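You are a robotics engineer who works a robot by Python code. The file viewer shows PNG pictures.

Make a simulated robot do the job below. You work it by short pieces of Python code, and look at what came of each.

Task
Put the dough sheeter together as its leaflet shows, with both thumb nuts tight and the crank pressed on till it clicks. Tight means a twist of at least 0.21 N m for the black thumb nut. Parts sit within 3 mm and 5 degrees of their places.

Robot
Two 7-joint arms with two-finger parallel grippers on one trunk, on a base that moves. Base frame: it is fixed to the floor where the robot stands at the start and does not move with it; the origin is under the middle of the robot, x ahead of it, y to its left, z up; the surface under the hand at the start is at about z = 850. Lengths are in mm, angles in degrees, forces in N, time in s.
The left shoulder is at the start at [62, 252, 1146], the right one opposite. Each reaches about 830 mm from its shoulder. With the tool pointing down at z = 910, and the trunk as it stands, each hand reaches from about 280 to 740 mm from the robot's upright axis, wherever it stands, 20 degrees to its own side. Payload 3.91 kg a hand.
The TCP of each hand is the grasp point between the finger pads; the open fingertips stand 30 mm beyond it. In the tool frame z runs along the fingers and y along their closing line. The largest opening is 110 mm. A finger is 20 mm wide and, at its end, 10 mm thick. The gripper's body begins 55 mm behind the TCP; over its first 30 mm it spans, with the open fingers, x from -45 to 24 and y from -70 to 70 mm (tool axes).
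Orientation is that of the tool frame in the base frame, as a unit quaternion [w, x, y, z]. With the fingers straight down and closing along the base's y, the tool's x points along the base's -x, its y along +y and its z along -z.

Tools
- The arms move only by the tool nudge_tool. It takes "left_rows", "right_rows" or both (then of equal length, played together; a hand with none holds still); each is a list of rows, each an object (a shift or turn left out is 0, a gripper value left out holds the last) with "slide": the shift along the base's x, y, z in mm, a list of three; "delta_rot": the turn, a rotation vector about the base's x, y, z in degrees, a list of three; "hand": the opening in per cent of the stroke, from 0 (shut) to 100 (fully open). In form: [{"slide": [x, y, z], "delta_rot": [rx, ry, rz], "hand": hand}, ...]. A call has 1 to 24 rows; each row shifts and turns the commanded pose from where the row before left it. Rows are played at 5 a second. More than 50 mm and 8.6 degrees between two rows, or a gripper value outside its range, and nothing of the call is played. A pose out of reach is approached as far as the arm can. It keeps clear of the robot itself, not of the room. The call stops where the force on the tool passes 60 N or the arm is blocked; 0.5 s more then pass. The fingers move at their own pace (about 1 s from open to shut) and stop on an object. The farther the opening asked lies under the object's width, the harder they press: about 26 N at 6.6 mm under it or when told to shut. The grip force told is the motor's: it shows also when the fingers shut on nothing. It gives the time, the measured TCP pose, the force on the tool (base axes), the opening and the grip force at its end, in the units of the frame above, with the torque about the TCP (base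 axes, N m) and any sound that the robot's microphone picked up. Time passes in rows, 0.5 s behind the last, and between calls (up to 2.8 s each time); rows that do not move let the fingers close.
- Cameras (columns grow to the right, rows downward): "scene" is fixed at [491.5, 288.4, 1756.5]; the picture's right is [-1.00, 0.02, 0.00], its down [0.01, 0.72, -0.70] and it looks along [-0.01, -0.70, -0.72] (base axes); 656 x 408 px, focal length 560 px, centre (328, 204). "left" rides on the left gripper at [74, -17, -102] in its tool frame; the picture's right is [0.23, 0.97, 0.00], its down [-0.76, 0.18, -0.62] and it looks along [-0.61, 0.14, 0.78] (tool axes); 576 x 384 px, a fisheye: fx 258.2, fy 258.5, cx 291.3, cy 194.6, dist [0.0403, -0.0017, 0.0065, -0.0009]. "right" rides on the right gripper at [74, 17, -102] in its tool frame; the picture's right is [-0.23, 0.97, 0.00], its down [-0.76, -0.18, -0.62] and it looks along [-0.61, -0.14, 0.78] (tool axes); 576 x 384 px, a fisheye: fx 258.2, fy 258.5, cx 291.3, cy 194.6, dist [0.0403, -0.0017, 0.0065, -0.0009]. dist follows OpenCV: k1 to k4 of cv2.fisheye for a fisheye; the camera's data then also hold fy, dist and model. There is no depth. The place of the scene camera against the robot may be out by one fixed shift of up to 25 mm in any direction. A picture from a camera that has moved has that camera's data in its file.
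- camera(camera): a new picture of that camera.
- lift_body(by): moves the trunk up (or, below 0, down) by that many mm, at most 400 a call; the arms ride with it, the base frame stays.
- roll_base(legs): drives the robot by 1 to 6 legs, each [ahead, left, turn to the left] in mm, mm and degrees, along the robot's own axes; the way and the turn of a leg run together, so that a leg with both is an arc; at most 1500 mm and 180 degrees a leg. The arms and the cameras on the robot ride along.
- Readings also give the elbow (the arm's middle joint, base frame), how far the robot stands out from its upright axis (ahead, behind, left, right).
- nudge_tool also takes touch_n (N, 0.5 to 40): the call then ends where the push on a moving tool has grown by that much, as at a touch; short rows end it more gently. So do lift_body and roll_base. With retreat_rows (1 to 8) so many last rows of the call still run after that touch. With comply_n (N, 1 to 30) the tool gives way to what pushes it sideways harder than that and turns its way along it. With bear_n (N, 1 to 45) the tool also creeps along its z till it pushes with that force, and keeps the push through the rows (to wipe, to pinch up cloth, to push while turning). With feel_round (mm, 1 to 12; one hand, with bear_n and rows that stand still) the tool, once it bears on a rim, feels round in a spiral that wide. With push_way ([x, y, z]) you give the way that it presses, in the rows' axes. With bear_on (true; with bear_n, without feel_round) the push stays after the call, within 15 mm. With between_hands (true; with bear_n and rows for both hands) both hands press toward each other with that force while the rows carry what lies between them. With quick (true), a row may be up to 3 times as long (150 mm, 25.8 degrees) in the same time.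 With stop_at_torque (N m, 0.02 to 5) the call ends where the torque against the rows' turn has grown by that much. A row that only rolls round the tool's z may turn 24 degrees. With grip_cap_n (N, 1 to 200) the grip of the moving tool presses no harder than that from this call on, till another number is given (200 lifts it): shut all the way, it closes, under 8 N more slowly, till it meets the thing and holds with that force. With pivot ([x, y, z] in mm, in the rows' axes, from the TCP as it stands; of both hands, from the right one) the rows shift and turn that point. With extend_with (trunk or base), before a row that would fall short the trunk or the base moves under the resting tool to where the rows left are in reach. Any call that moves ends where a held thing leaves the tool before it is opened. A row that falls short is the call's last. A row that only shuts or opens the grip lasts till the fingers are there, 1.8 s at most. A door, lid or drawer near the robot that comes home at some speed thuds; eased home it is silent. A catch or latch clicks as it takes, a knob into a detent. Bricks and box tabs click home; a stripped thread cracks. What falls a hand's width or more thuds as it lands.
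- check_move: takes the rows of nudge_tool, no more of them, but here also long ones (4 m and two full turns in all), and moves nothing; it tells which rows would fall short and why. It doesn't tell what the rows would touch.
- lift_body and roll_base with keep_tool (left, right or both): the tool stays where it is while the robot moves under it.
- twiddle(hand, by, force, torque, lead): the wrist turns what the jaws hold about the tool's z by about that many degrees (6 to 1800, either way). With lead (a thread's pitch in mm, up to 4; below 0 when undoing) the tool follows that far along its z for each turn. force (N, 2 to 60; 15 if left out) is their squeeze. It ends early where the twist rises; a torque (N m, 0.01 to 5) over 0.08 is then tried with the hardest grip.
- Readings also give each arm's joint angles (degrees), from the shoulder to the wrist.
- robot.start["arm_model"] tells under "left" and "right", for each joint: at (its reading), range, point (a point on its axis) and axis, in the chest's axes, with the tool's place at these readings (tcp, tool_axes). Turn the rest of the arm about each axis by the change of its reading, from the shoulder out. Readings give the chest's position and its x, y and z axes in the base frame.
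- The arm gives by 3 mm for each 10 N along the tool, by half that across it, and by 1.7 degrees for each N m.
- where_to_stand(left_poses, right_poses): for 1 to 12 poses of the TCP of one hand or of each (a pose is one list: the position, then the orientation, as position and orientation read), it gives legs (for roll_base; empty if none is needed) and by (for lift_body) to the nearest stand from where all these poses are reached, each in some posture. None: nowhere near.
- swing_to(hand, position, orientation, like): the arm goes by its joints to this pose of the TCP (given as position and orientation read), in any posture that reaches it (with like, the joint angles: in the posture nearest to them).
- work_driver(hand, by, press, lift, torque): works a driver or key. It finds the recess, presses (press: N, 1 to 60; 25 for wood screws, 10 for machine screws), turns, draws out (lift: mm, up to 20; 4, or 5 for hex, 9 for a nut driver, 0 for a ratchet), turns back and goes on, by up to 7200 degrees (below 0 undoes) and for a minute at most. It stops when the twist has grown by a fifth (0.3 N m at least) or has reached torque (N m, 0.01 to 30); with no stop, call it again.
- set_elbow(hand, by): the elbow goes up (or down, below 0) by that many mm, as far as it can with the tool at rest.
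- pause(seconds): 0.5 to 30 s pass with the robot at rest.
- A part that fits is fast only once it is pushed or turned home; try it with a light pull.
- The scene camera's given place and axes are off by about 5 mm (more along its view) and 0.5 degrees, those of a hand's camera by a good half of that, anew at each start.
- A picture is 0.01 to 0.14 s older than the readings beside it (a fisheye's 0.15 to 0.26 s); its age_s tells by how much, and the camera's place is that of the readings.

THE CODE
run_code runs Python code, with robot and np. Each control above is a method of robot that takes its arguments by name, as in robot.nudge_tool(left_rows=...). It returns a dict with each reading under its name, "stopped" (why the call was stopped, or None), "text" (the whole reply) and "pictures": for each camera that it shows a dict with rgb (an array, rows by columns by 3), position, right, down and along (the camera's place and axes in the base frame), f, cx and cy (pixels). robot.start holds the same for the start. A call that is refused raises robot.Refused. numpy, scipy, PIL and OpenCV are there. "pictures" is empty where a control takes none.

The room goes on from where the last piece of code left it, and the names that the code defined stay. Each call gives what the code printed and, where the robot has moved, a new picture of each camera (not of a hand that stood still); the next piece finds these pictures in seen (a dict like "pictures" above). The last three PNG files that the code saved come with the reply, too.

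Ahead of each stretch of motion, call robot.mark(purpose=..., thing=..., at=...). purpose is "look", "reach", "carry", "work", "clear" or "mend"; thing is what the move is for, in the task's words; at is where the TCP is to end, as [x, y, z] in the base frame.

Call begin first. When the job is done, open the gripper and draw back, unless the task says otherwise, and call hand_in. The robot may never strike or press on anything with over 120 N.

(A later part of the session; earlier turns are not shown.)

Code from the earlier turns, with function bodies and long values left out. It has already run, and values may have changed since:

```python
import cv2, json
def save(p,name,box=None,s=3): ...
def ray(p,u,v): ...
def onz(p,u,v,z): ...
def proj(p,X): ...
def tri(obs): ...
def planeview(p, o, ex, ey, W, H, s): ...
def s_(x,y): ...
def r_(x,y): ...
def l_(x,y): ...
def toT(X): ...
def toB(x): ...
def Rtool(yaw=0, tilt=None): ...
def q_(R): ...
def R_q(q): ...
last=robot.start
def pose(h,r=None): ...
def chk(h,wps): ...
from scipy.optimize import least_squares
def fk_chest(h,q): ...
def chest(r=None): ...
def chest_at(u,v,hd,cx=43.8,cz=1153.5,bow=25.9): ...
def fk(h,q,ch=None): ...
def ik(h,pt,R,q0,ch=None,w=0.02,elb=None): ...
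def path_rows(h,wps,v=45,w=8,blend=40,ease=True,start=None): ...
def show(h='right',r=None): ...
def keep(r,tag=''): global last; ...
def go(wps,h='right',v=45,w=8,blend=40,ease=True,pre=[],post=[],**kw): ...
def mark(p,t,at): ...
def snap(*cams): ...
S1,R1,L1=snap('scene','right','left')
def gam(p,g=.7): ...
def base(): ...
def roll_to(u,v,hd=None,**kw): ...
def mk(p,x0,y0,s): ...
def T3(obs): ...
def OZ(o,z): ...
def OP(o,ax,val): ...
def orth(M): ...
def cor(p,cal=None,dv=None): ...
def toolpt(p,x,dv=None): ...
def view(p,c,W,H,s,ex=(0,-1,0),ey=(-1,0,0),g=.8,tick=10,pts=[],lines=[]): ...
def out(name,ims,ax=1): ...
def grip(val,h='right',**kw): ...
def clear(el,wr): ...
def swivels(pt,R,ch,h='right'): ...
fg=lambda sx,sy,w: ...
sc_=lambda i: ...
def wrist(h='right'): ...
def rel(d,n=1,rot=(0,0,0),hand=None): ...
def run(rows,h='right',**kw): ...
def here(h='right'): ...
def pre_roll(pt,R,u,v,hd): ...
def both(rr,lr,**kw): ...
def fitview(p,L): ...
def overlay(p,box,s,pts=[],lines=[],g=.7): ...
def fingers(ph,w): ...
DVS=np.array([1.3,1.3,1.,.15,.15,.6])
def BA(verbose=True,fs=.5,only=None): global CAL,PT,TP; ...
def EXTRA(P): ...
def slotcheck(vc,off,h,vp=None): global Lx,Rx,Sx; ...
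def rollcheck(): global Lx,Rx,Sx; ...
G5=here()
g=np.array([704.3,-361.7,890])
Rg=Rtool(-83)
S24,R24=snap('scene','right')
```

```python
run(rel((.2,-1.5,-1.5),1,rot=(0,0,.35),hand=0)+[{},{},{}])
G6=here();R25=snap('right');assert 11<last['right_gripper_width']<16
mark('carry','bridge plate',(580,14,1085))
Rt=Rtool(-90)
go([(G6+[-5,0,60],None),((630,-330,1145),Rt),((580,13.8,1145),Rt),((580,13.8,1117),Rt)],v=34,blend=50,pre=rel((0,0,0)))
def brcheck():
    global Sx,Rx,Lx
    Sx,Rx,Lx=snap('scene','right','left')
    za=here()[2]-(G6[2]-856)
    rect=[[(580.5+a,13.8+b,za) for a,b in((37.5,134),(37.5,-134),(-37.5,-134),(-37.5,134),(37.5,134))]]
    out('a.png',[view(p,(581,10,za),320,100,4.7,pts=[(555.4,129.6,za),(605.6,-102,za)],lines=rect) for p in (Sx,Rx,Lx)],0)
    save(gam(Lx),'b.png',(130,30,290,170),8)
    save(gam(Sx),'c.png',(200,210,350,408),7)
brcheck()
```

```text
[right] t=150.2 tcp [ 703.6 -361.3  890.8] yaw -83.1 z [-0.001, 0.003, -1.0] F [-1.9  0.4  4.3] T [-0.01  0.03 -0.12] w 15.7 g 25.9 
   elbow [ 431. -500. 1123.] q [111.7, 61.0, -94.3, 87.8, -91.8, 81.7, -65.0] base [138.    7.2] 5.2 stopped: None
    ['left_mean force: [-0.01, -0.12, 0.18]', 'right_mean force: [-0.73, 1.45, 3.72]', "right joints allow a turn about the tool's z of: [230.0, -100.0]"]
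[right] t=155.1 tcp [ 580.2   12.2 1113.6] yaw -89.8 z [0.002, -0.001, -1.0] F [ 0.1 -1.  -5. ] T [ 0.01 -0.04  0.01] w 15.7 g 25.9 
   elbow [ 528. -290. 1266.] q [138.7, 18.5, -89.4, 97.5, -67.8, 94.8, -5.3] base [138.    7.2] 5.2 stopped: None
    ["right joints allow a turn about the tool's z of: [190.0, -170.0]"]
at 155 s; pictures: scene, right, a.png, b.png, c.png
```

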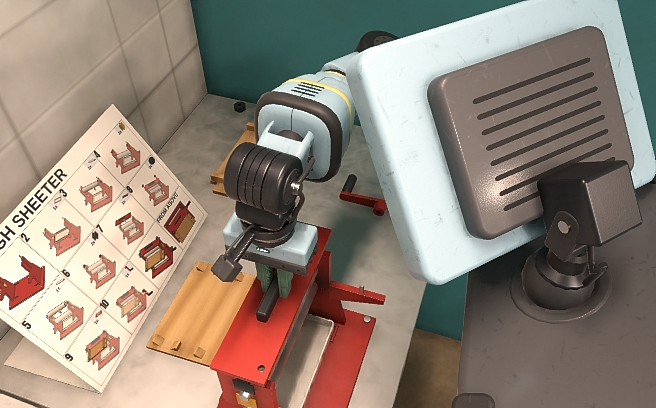

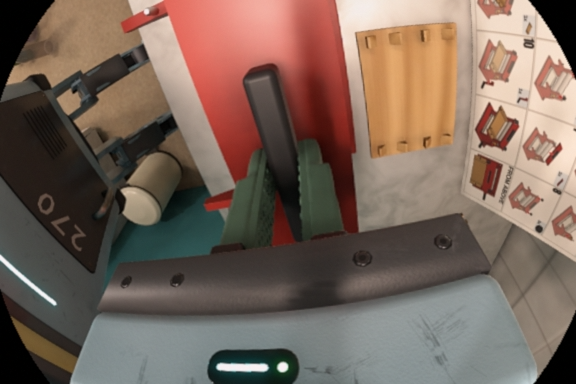

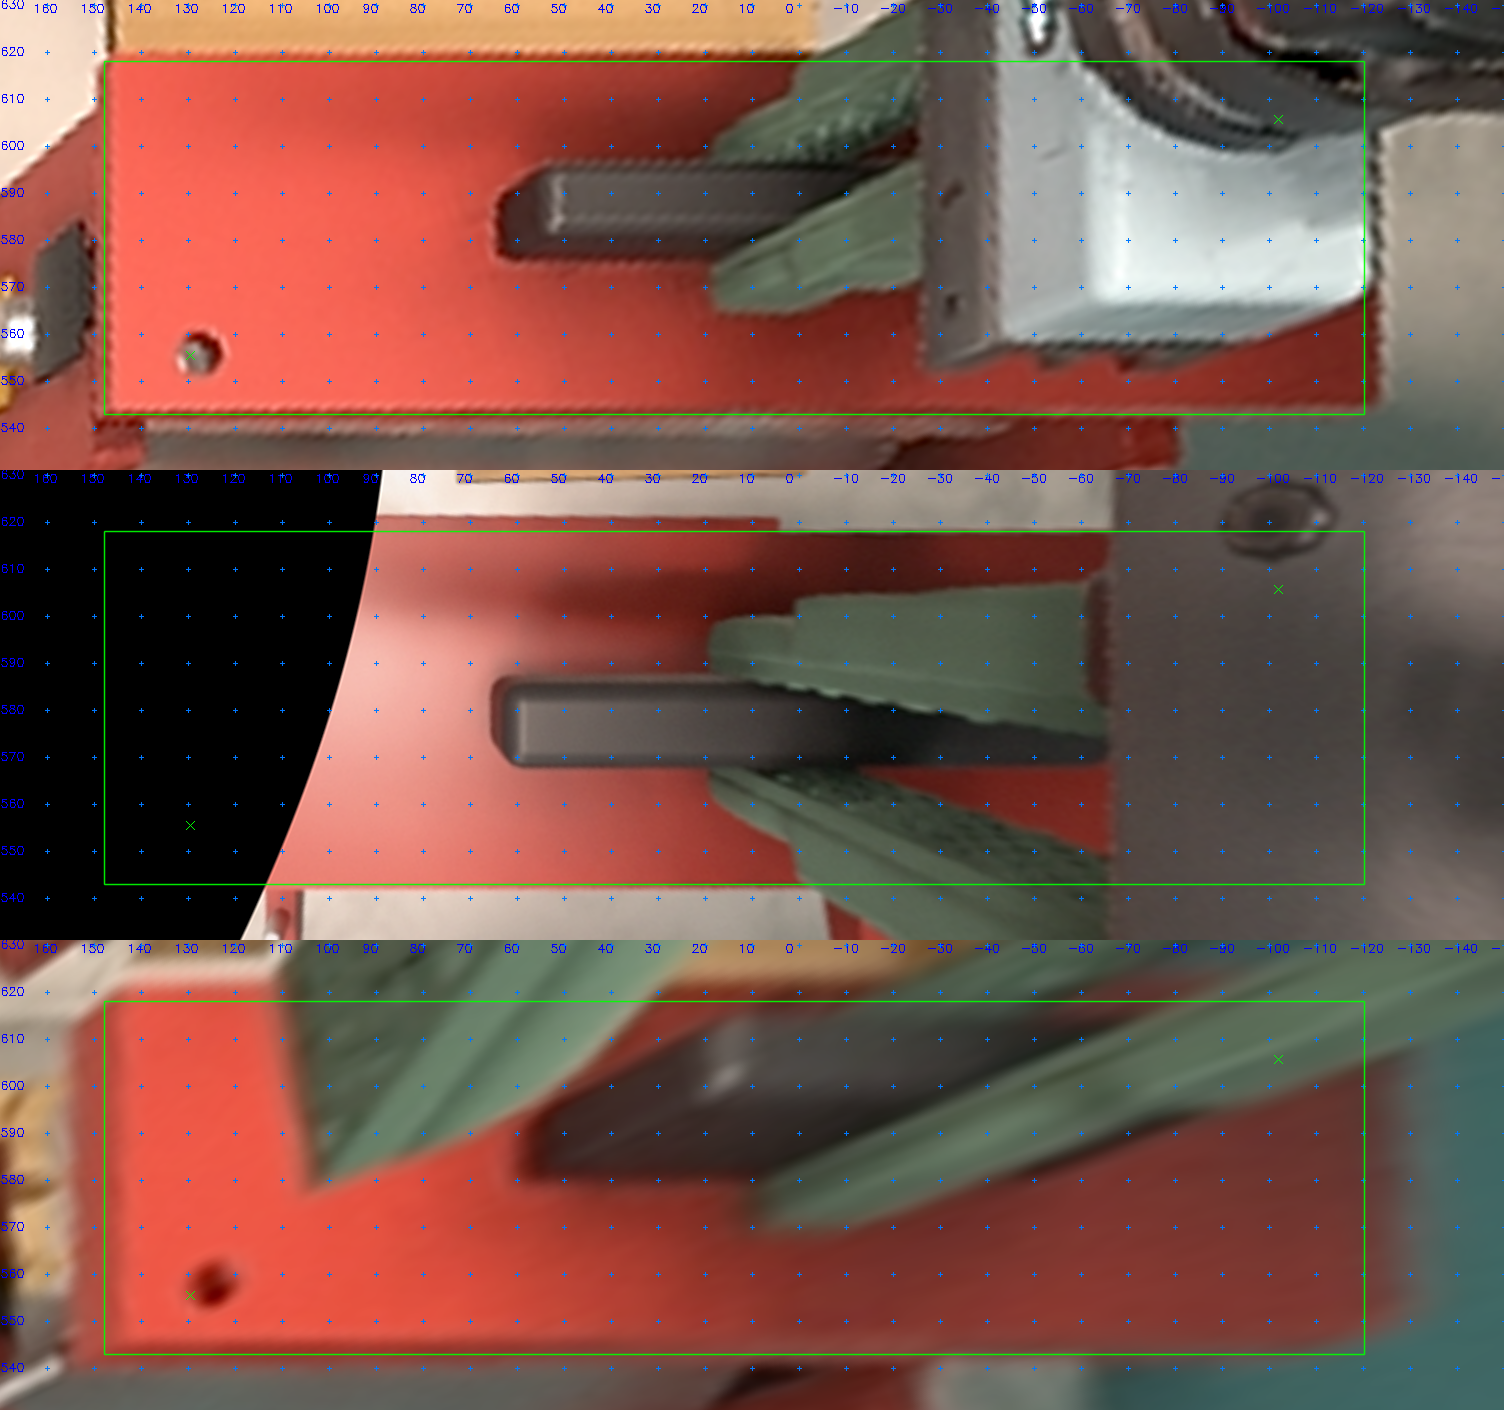

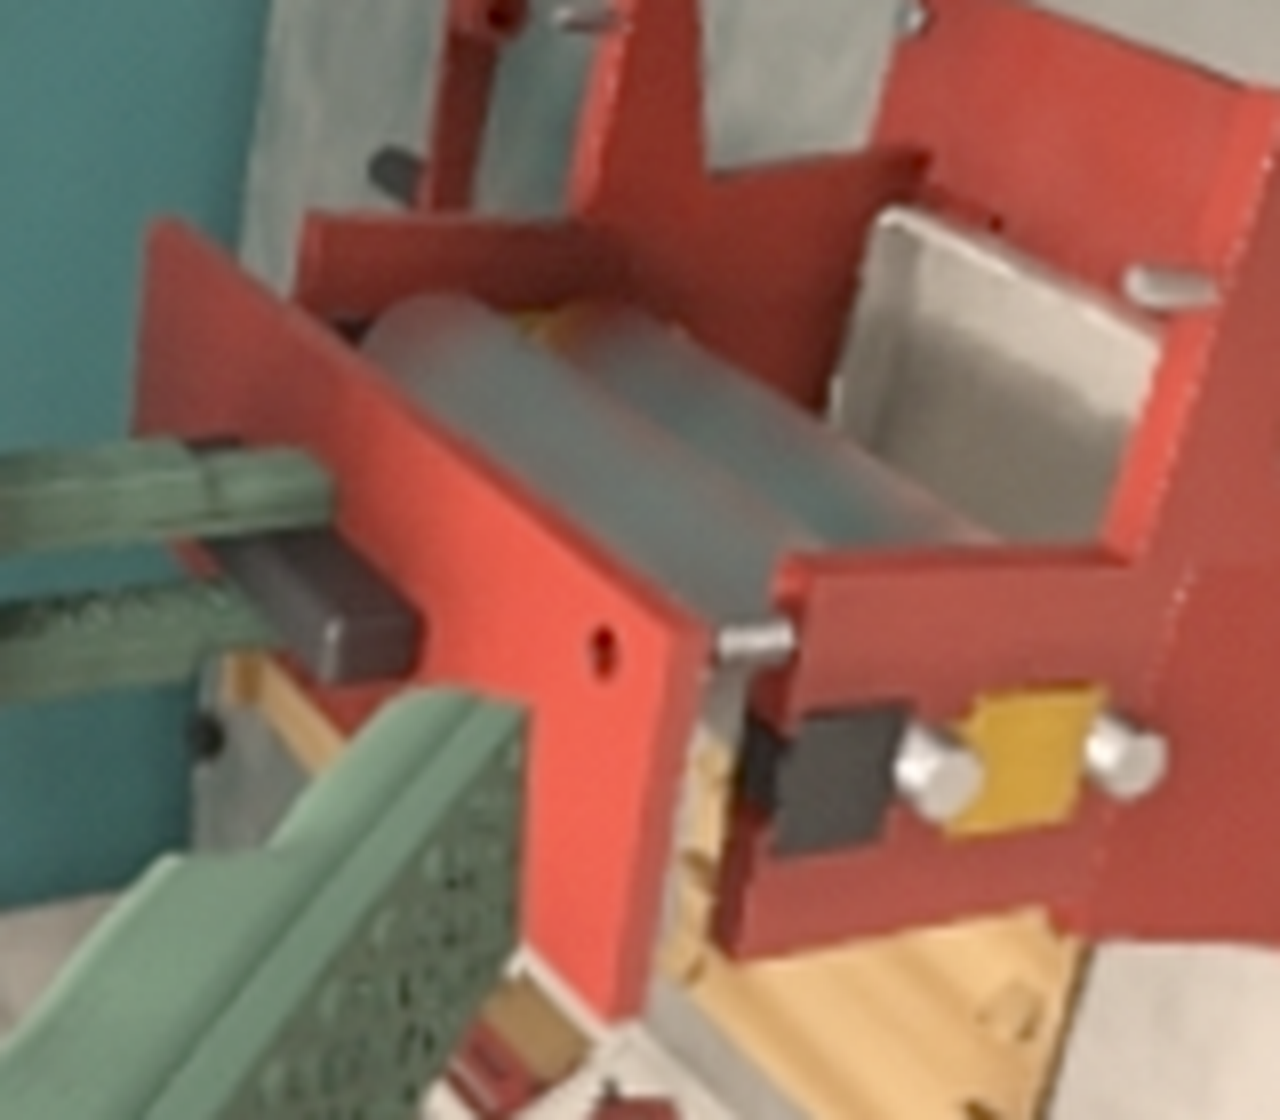

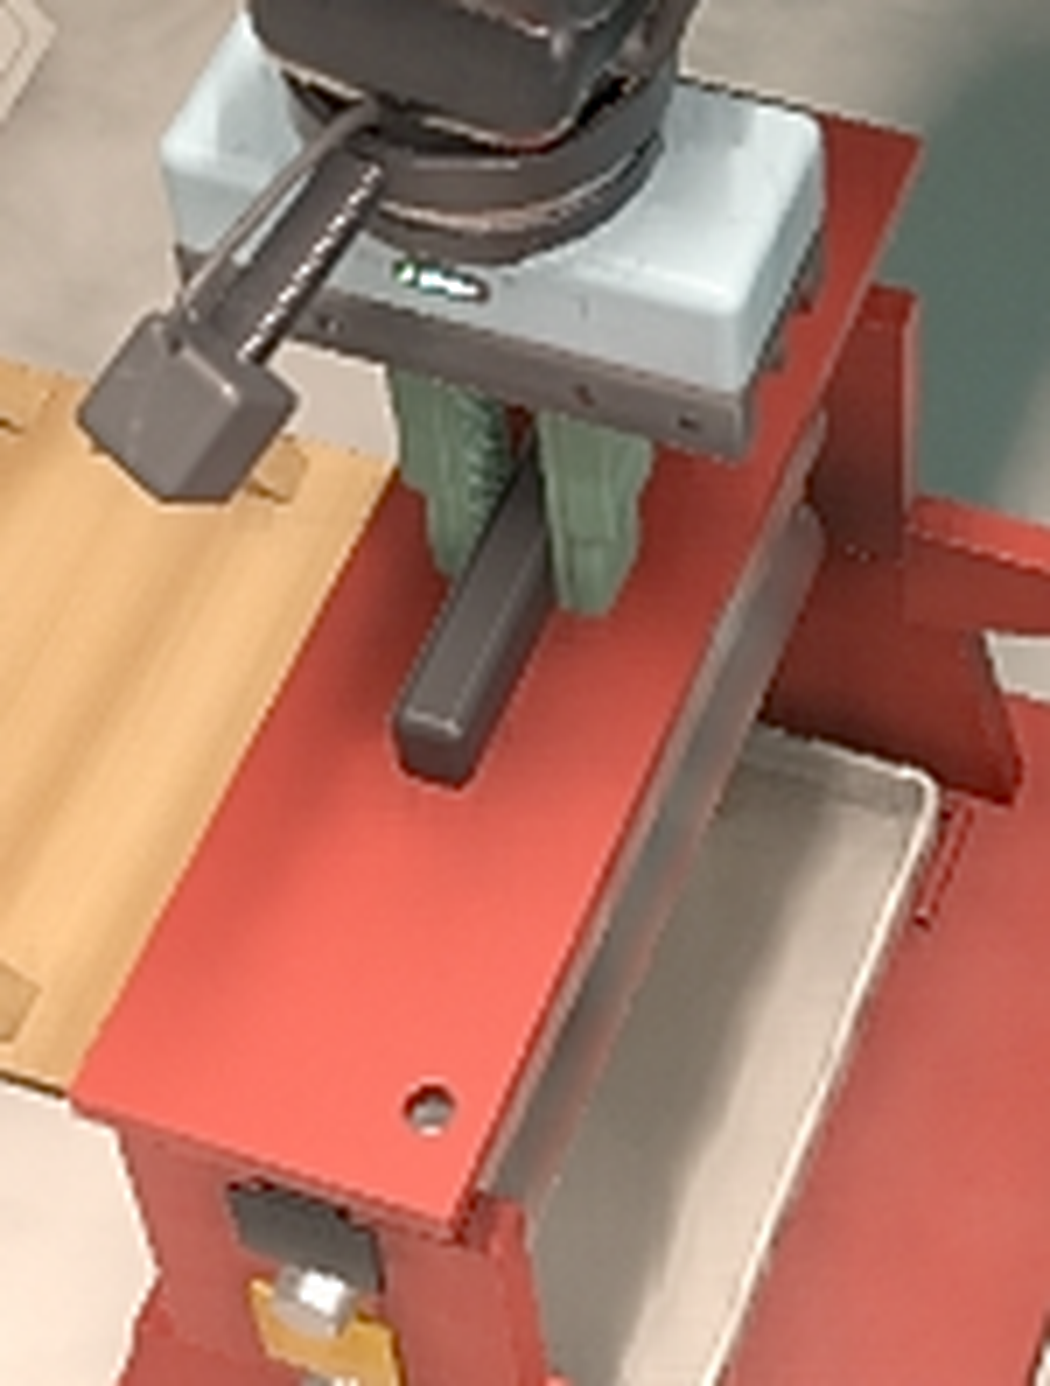

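```python
run(rel((-.4,1.0,-1),1,rot=(0,0,-.45))+rel((0,0,-9),5)+rel((0,0,-24),8),touch_n=8)
brcheck()
```

```text
[right] t=156.5 tcp [ 581.3   14.3 1112.9] yaw -90.2 z [-0.0, 0.003, -1.0] F [ 0.4  1.3 -3.1] T [ 0.11  0.03 -0.05] w 15.7 g 25.7 
   elbow [ 526. -290. 1267.] q [138.6, 18.4, -89.3, 97.3, -67.8, 94.7, -4.7] base [138.    7.2] 5.2 stopped: stopped in row 5 (right hand): the force on the tool changed by as much as was asked; the commanded pose now lies on the row's line, as far along as the tool got
    ["right joints allow a turn about the tool's z of: [190.0, -170.0]", "stopped in row 5 (right hand): the force on the tool changed by as much as was asked; the commanded pose now lies on the row's line, as far along as the tool got"]
at 157 s; pictures: scene, a.png, b.png, c.png
```

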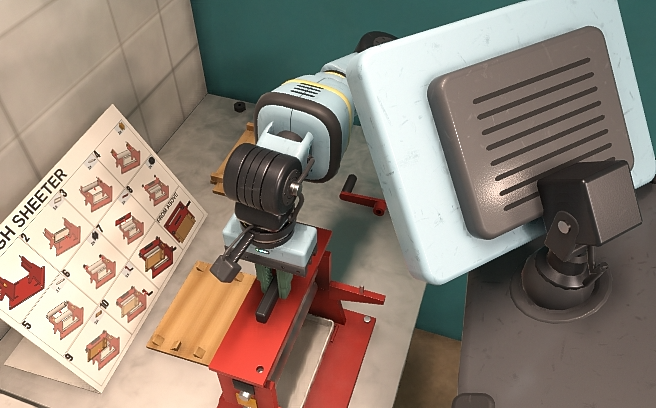

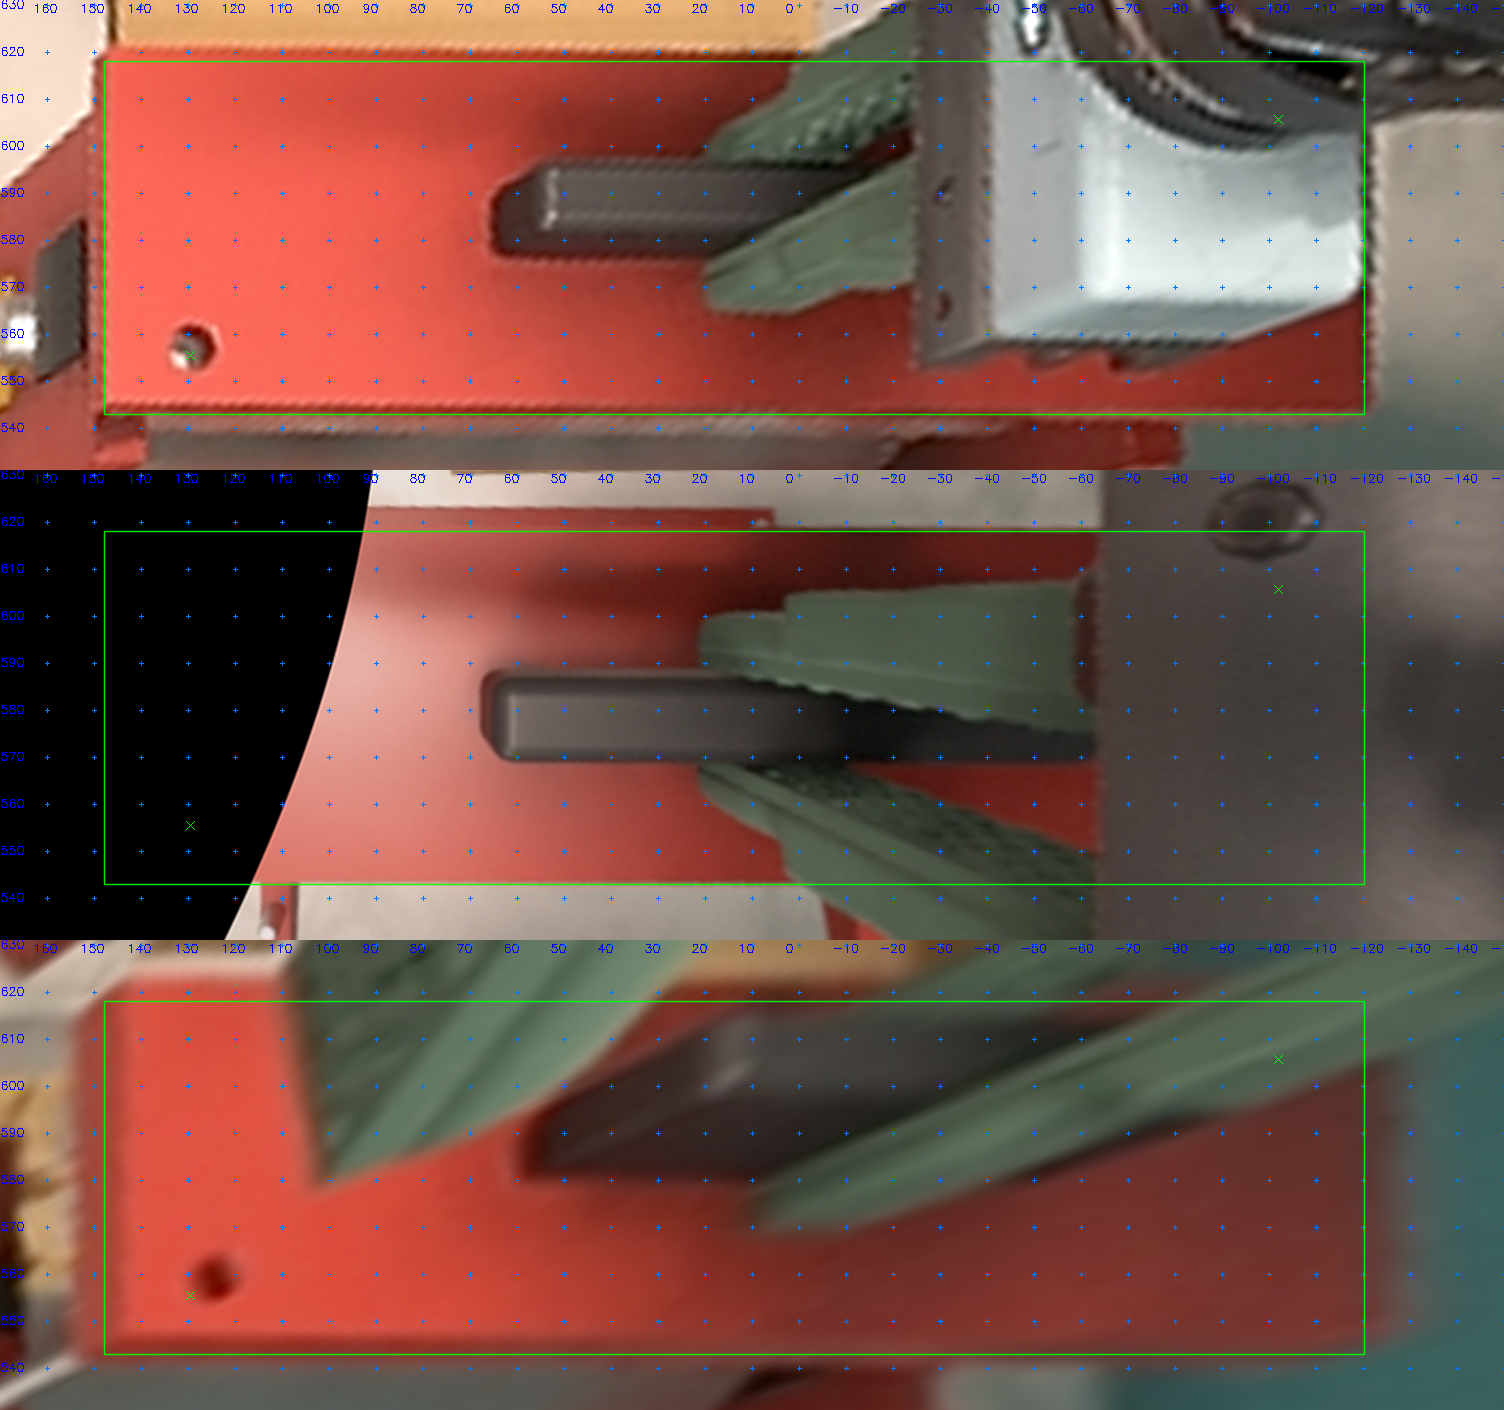

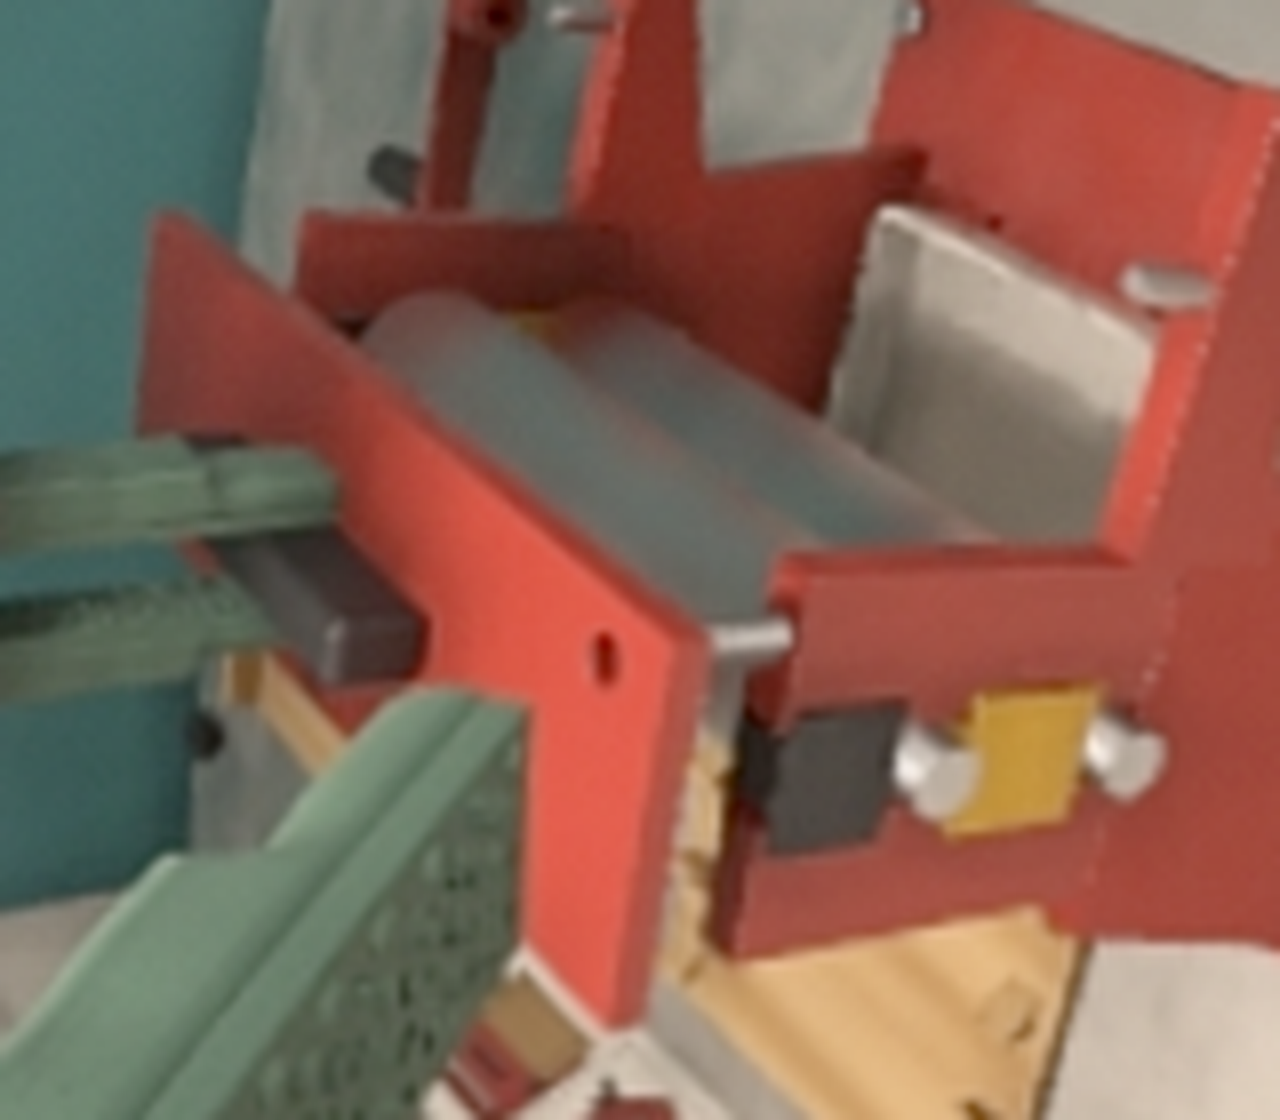

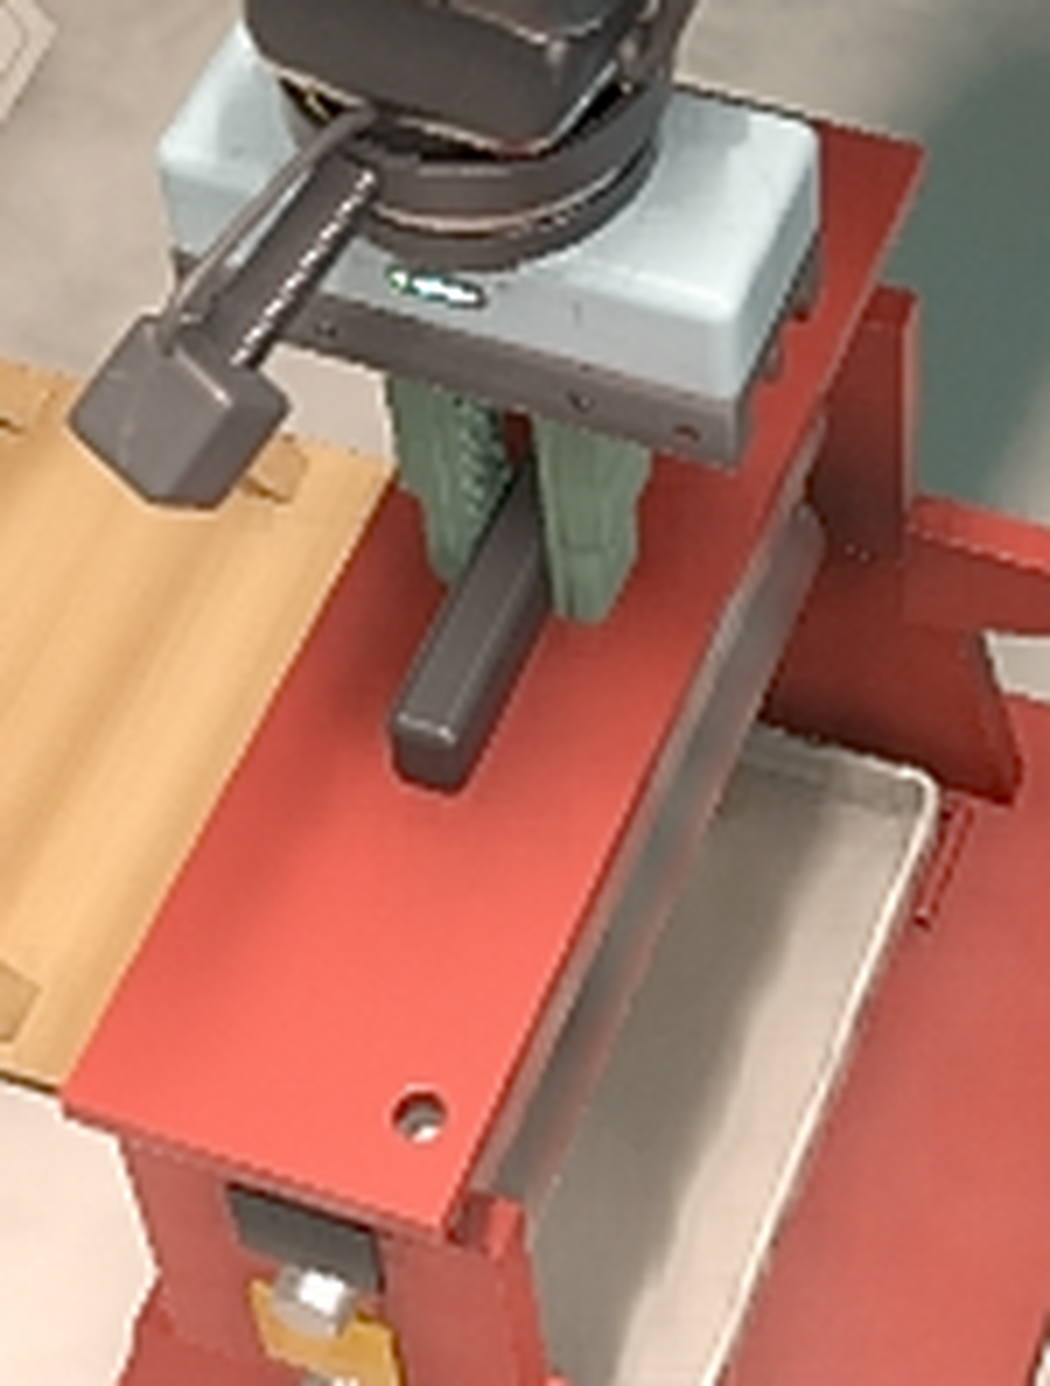

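```python
lx=mk(Lx,130,30,8);sx=mk(Sx,200,210,7)
fit=lambda p,L:least_squares(lambda d:np.concatenate([(proj(cor(p,None,d),X)-[o[1],o[2]])/.4 for X,o in L]+[d/DVS/1.5]),np.zeros(6),loss='soft_l1')
s=fit(Lx,[(PT['pin L'],lx(1137,281)),(PT['pin R'],lx(560,14)),(PT['LB out back'],lx(737,958)),(PT['RF in front'],lx(318,218)),(PT['socket'],lx(497,13)),(PT['far nut'],lx(192,735)),((555.4,129.4,1044.6),lx(783,635))]);Lx['dv']=s.x;print(toT(s.x[:3]),s.x[3:],s.fun)
print('hole',T3([sx(420,1117),lx(603,661)]),'corner NL',T3([sx(438,1228),lx(668,638)]),'corner FL',T3([sx(60,1103),lx(612,1025)]),'NR',T3([sx(926,151),lx(154,215)]))
out('a.png',[view(p,(556,129,1069.3),36,36,20,tick=2) for p in (S24,Sx)],1)
out('b.png',[gam(R25),gam(Rx)],1)
d=np.abs(R25['rgb'].astype(int)-Rx['rgb']).sum(2)
a=cv2.Canny(gam(R25),40,90);b=cv2.Canny(gam(Rx),40,90)
save(np.stack([a,b,b*0],2),'c.png',(140,0,380,250),5)
```

```text
[0.54 1.51 0.02] [ 0.06 -0.03 -0.12] [ 0.09 -0.53  0.7   0.47 -0.1   0.57 -0.18  0.56  0.15 -1.22 -0.27  0.1  -0.12 -0.15  0.53  0.63  0.01  0.26 -0.14 -0.13]
hole (array([ 556.1,  130.9, 1081.6]), [0.4, 0.4]) corner NL (array([ 544.1,  149.4, 1082.2]), [0.1, 0.1]) corner FL (array([ 619.5,  148. , 1079.3]), [0.4, 0.4]) NR (array([ 543.7, -119. , 1079.9]), [1.1, 1.1])
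at 157 s; pictures: a.png, b.png, c.png
```

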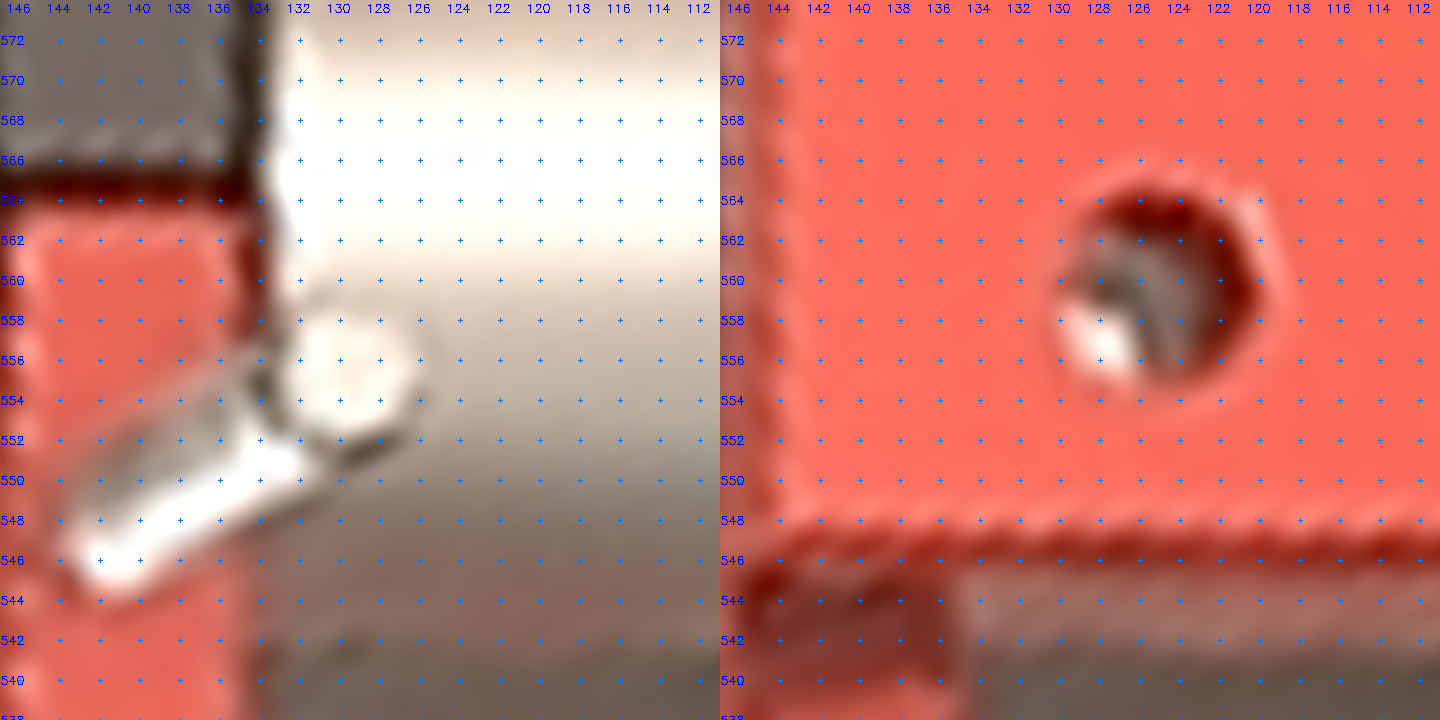

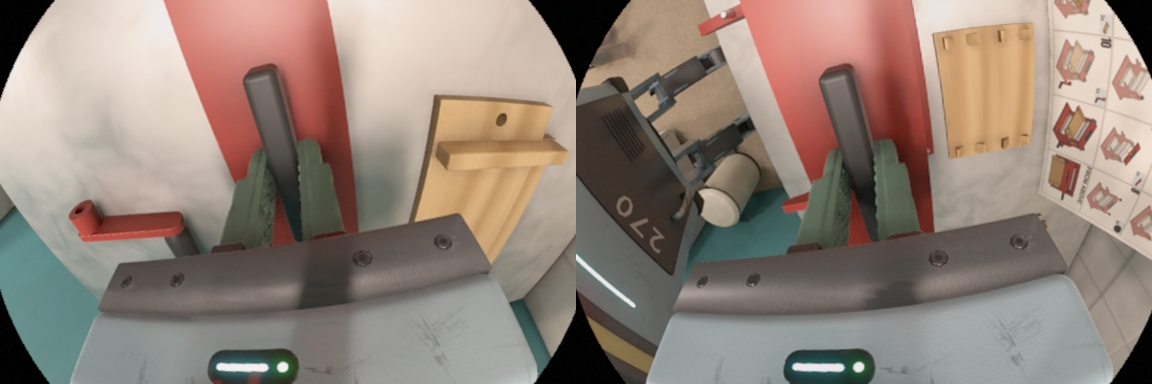

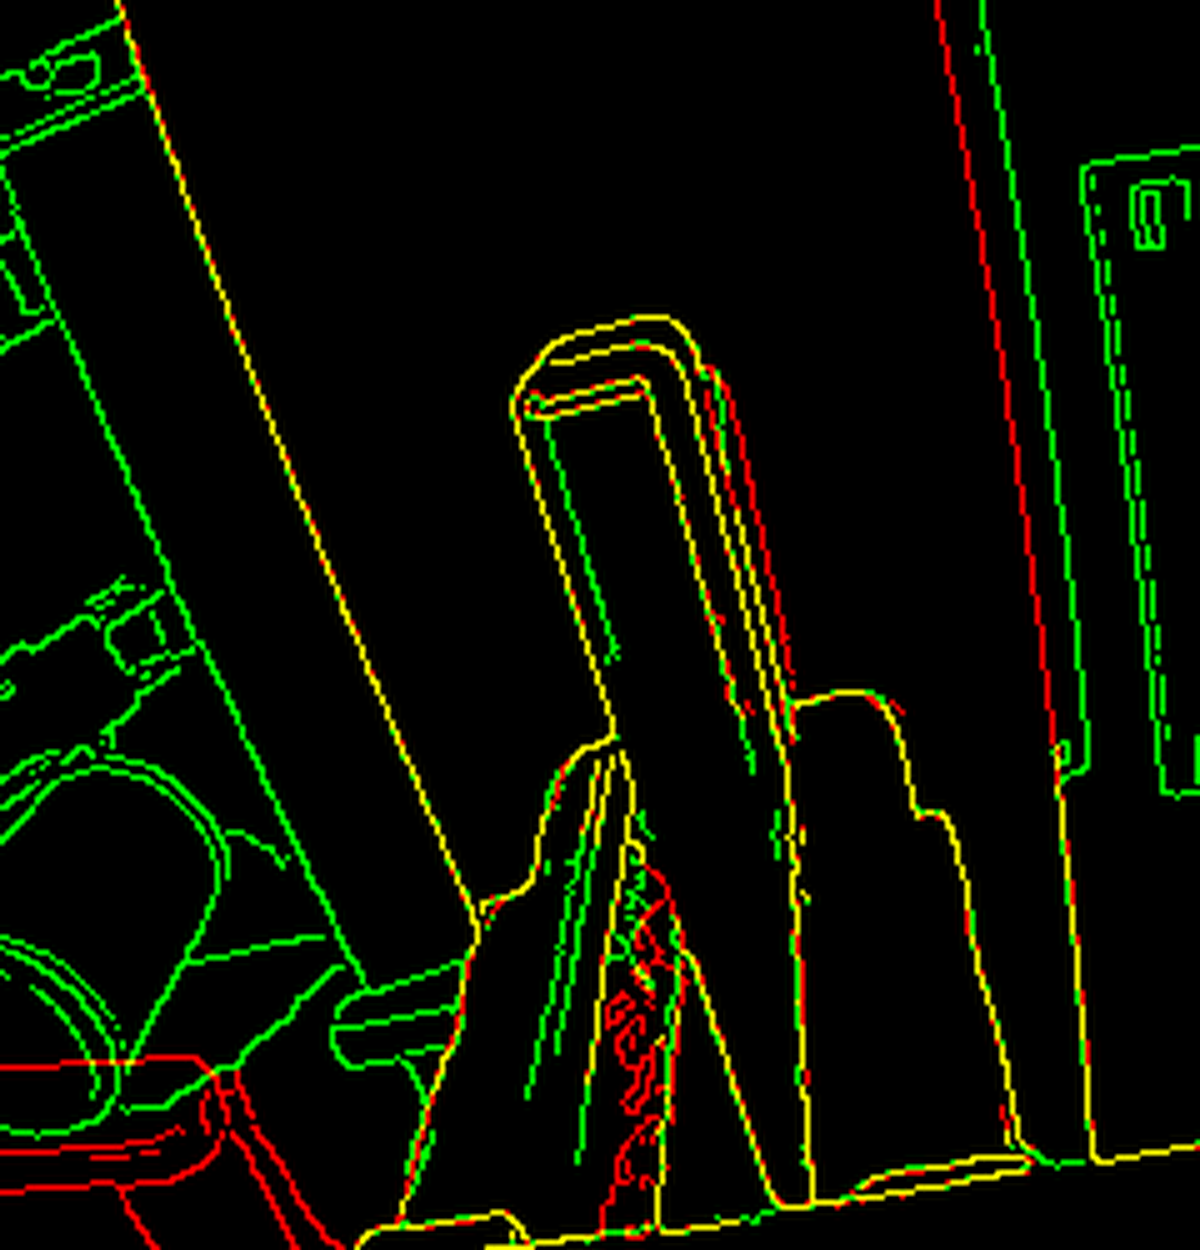

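```python
run(rel((-1.9,.5,.5),1,rot=(0,0,.25))+rel((0,0,-9),5)+rel((0,0,-24),8),touch_n=7)
brcheck()
out('b.png',[view(p,(556,129,1071),36,36,20,tick=2) for p in (S24,Sx)],1)
```

```text
[right] t=159.9 tcp [ 578.6   15.4 1086.9] yaw -90.0 z [0.0, 0.0, -1.0] F [-0.7 -0.6 -3.3] T [ 0.04 -0.04 -0.01] w 15.7 g 26.3 
   elbow [ 533. -287. 1257.] q [136.3, 18.7, -90.5, 99.8, -70.2, 92.5, -3.3] base [138.    7.2] 5.2 stopped: stopped in row 14 (right hand): the force on the tool changed by as much as was asked; the commanded pose now lies on the row's line, as far along as the tool got
    ["right joints allow a turn about the tool's z of: [190.0, -170.0]", "stopped in row 14 (right hand): the force on the tool changed by as much as was asked; the commanded pose now lies on the row's line, as far along as the tool got"]
at 160 s; pictures: scene, right, a.png, c.png, b.png
```

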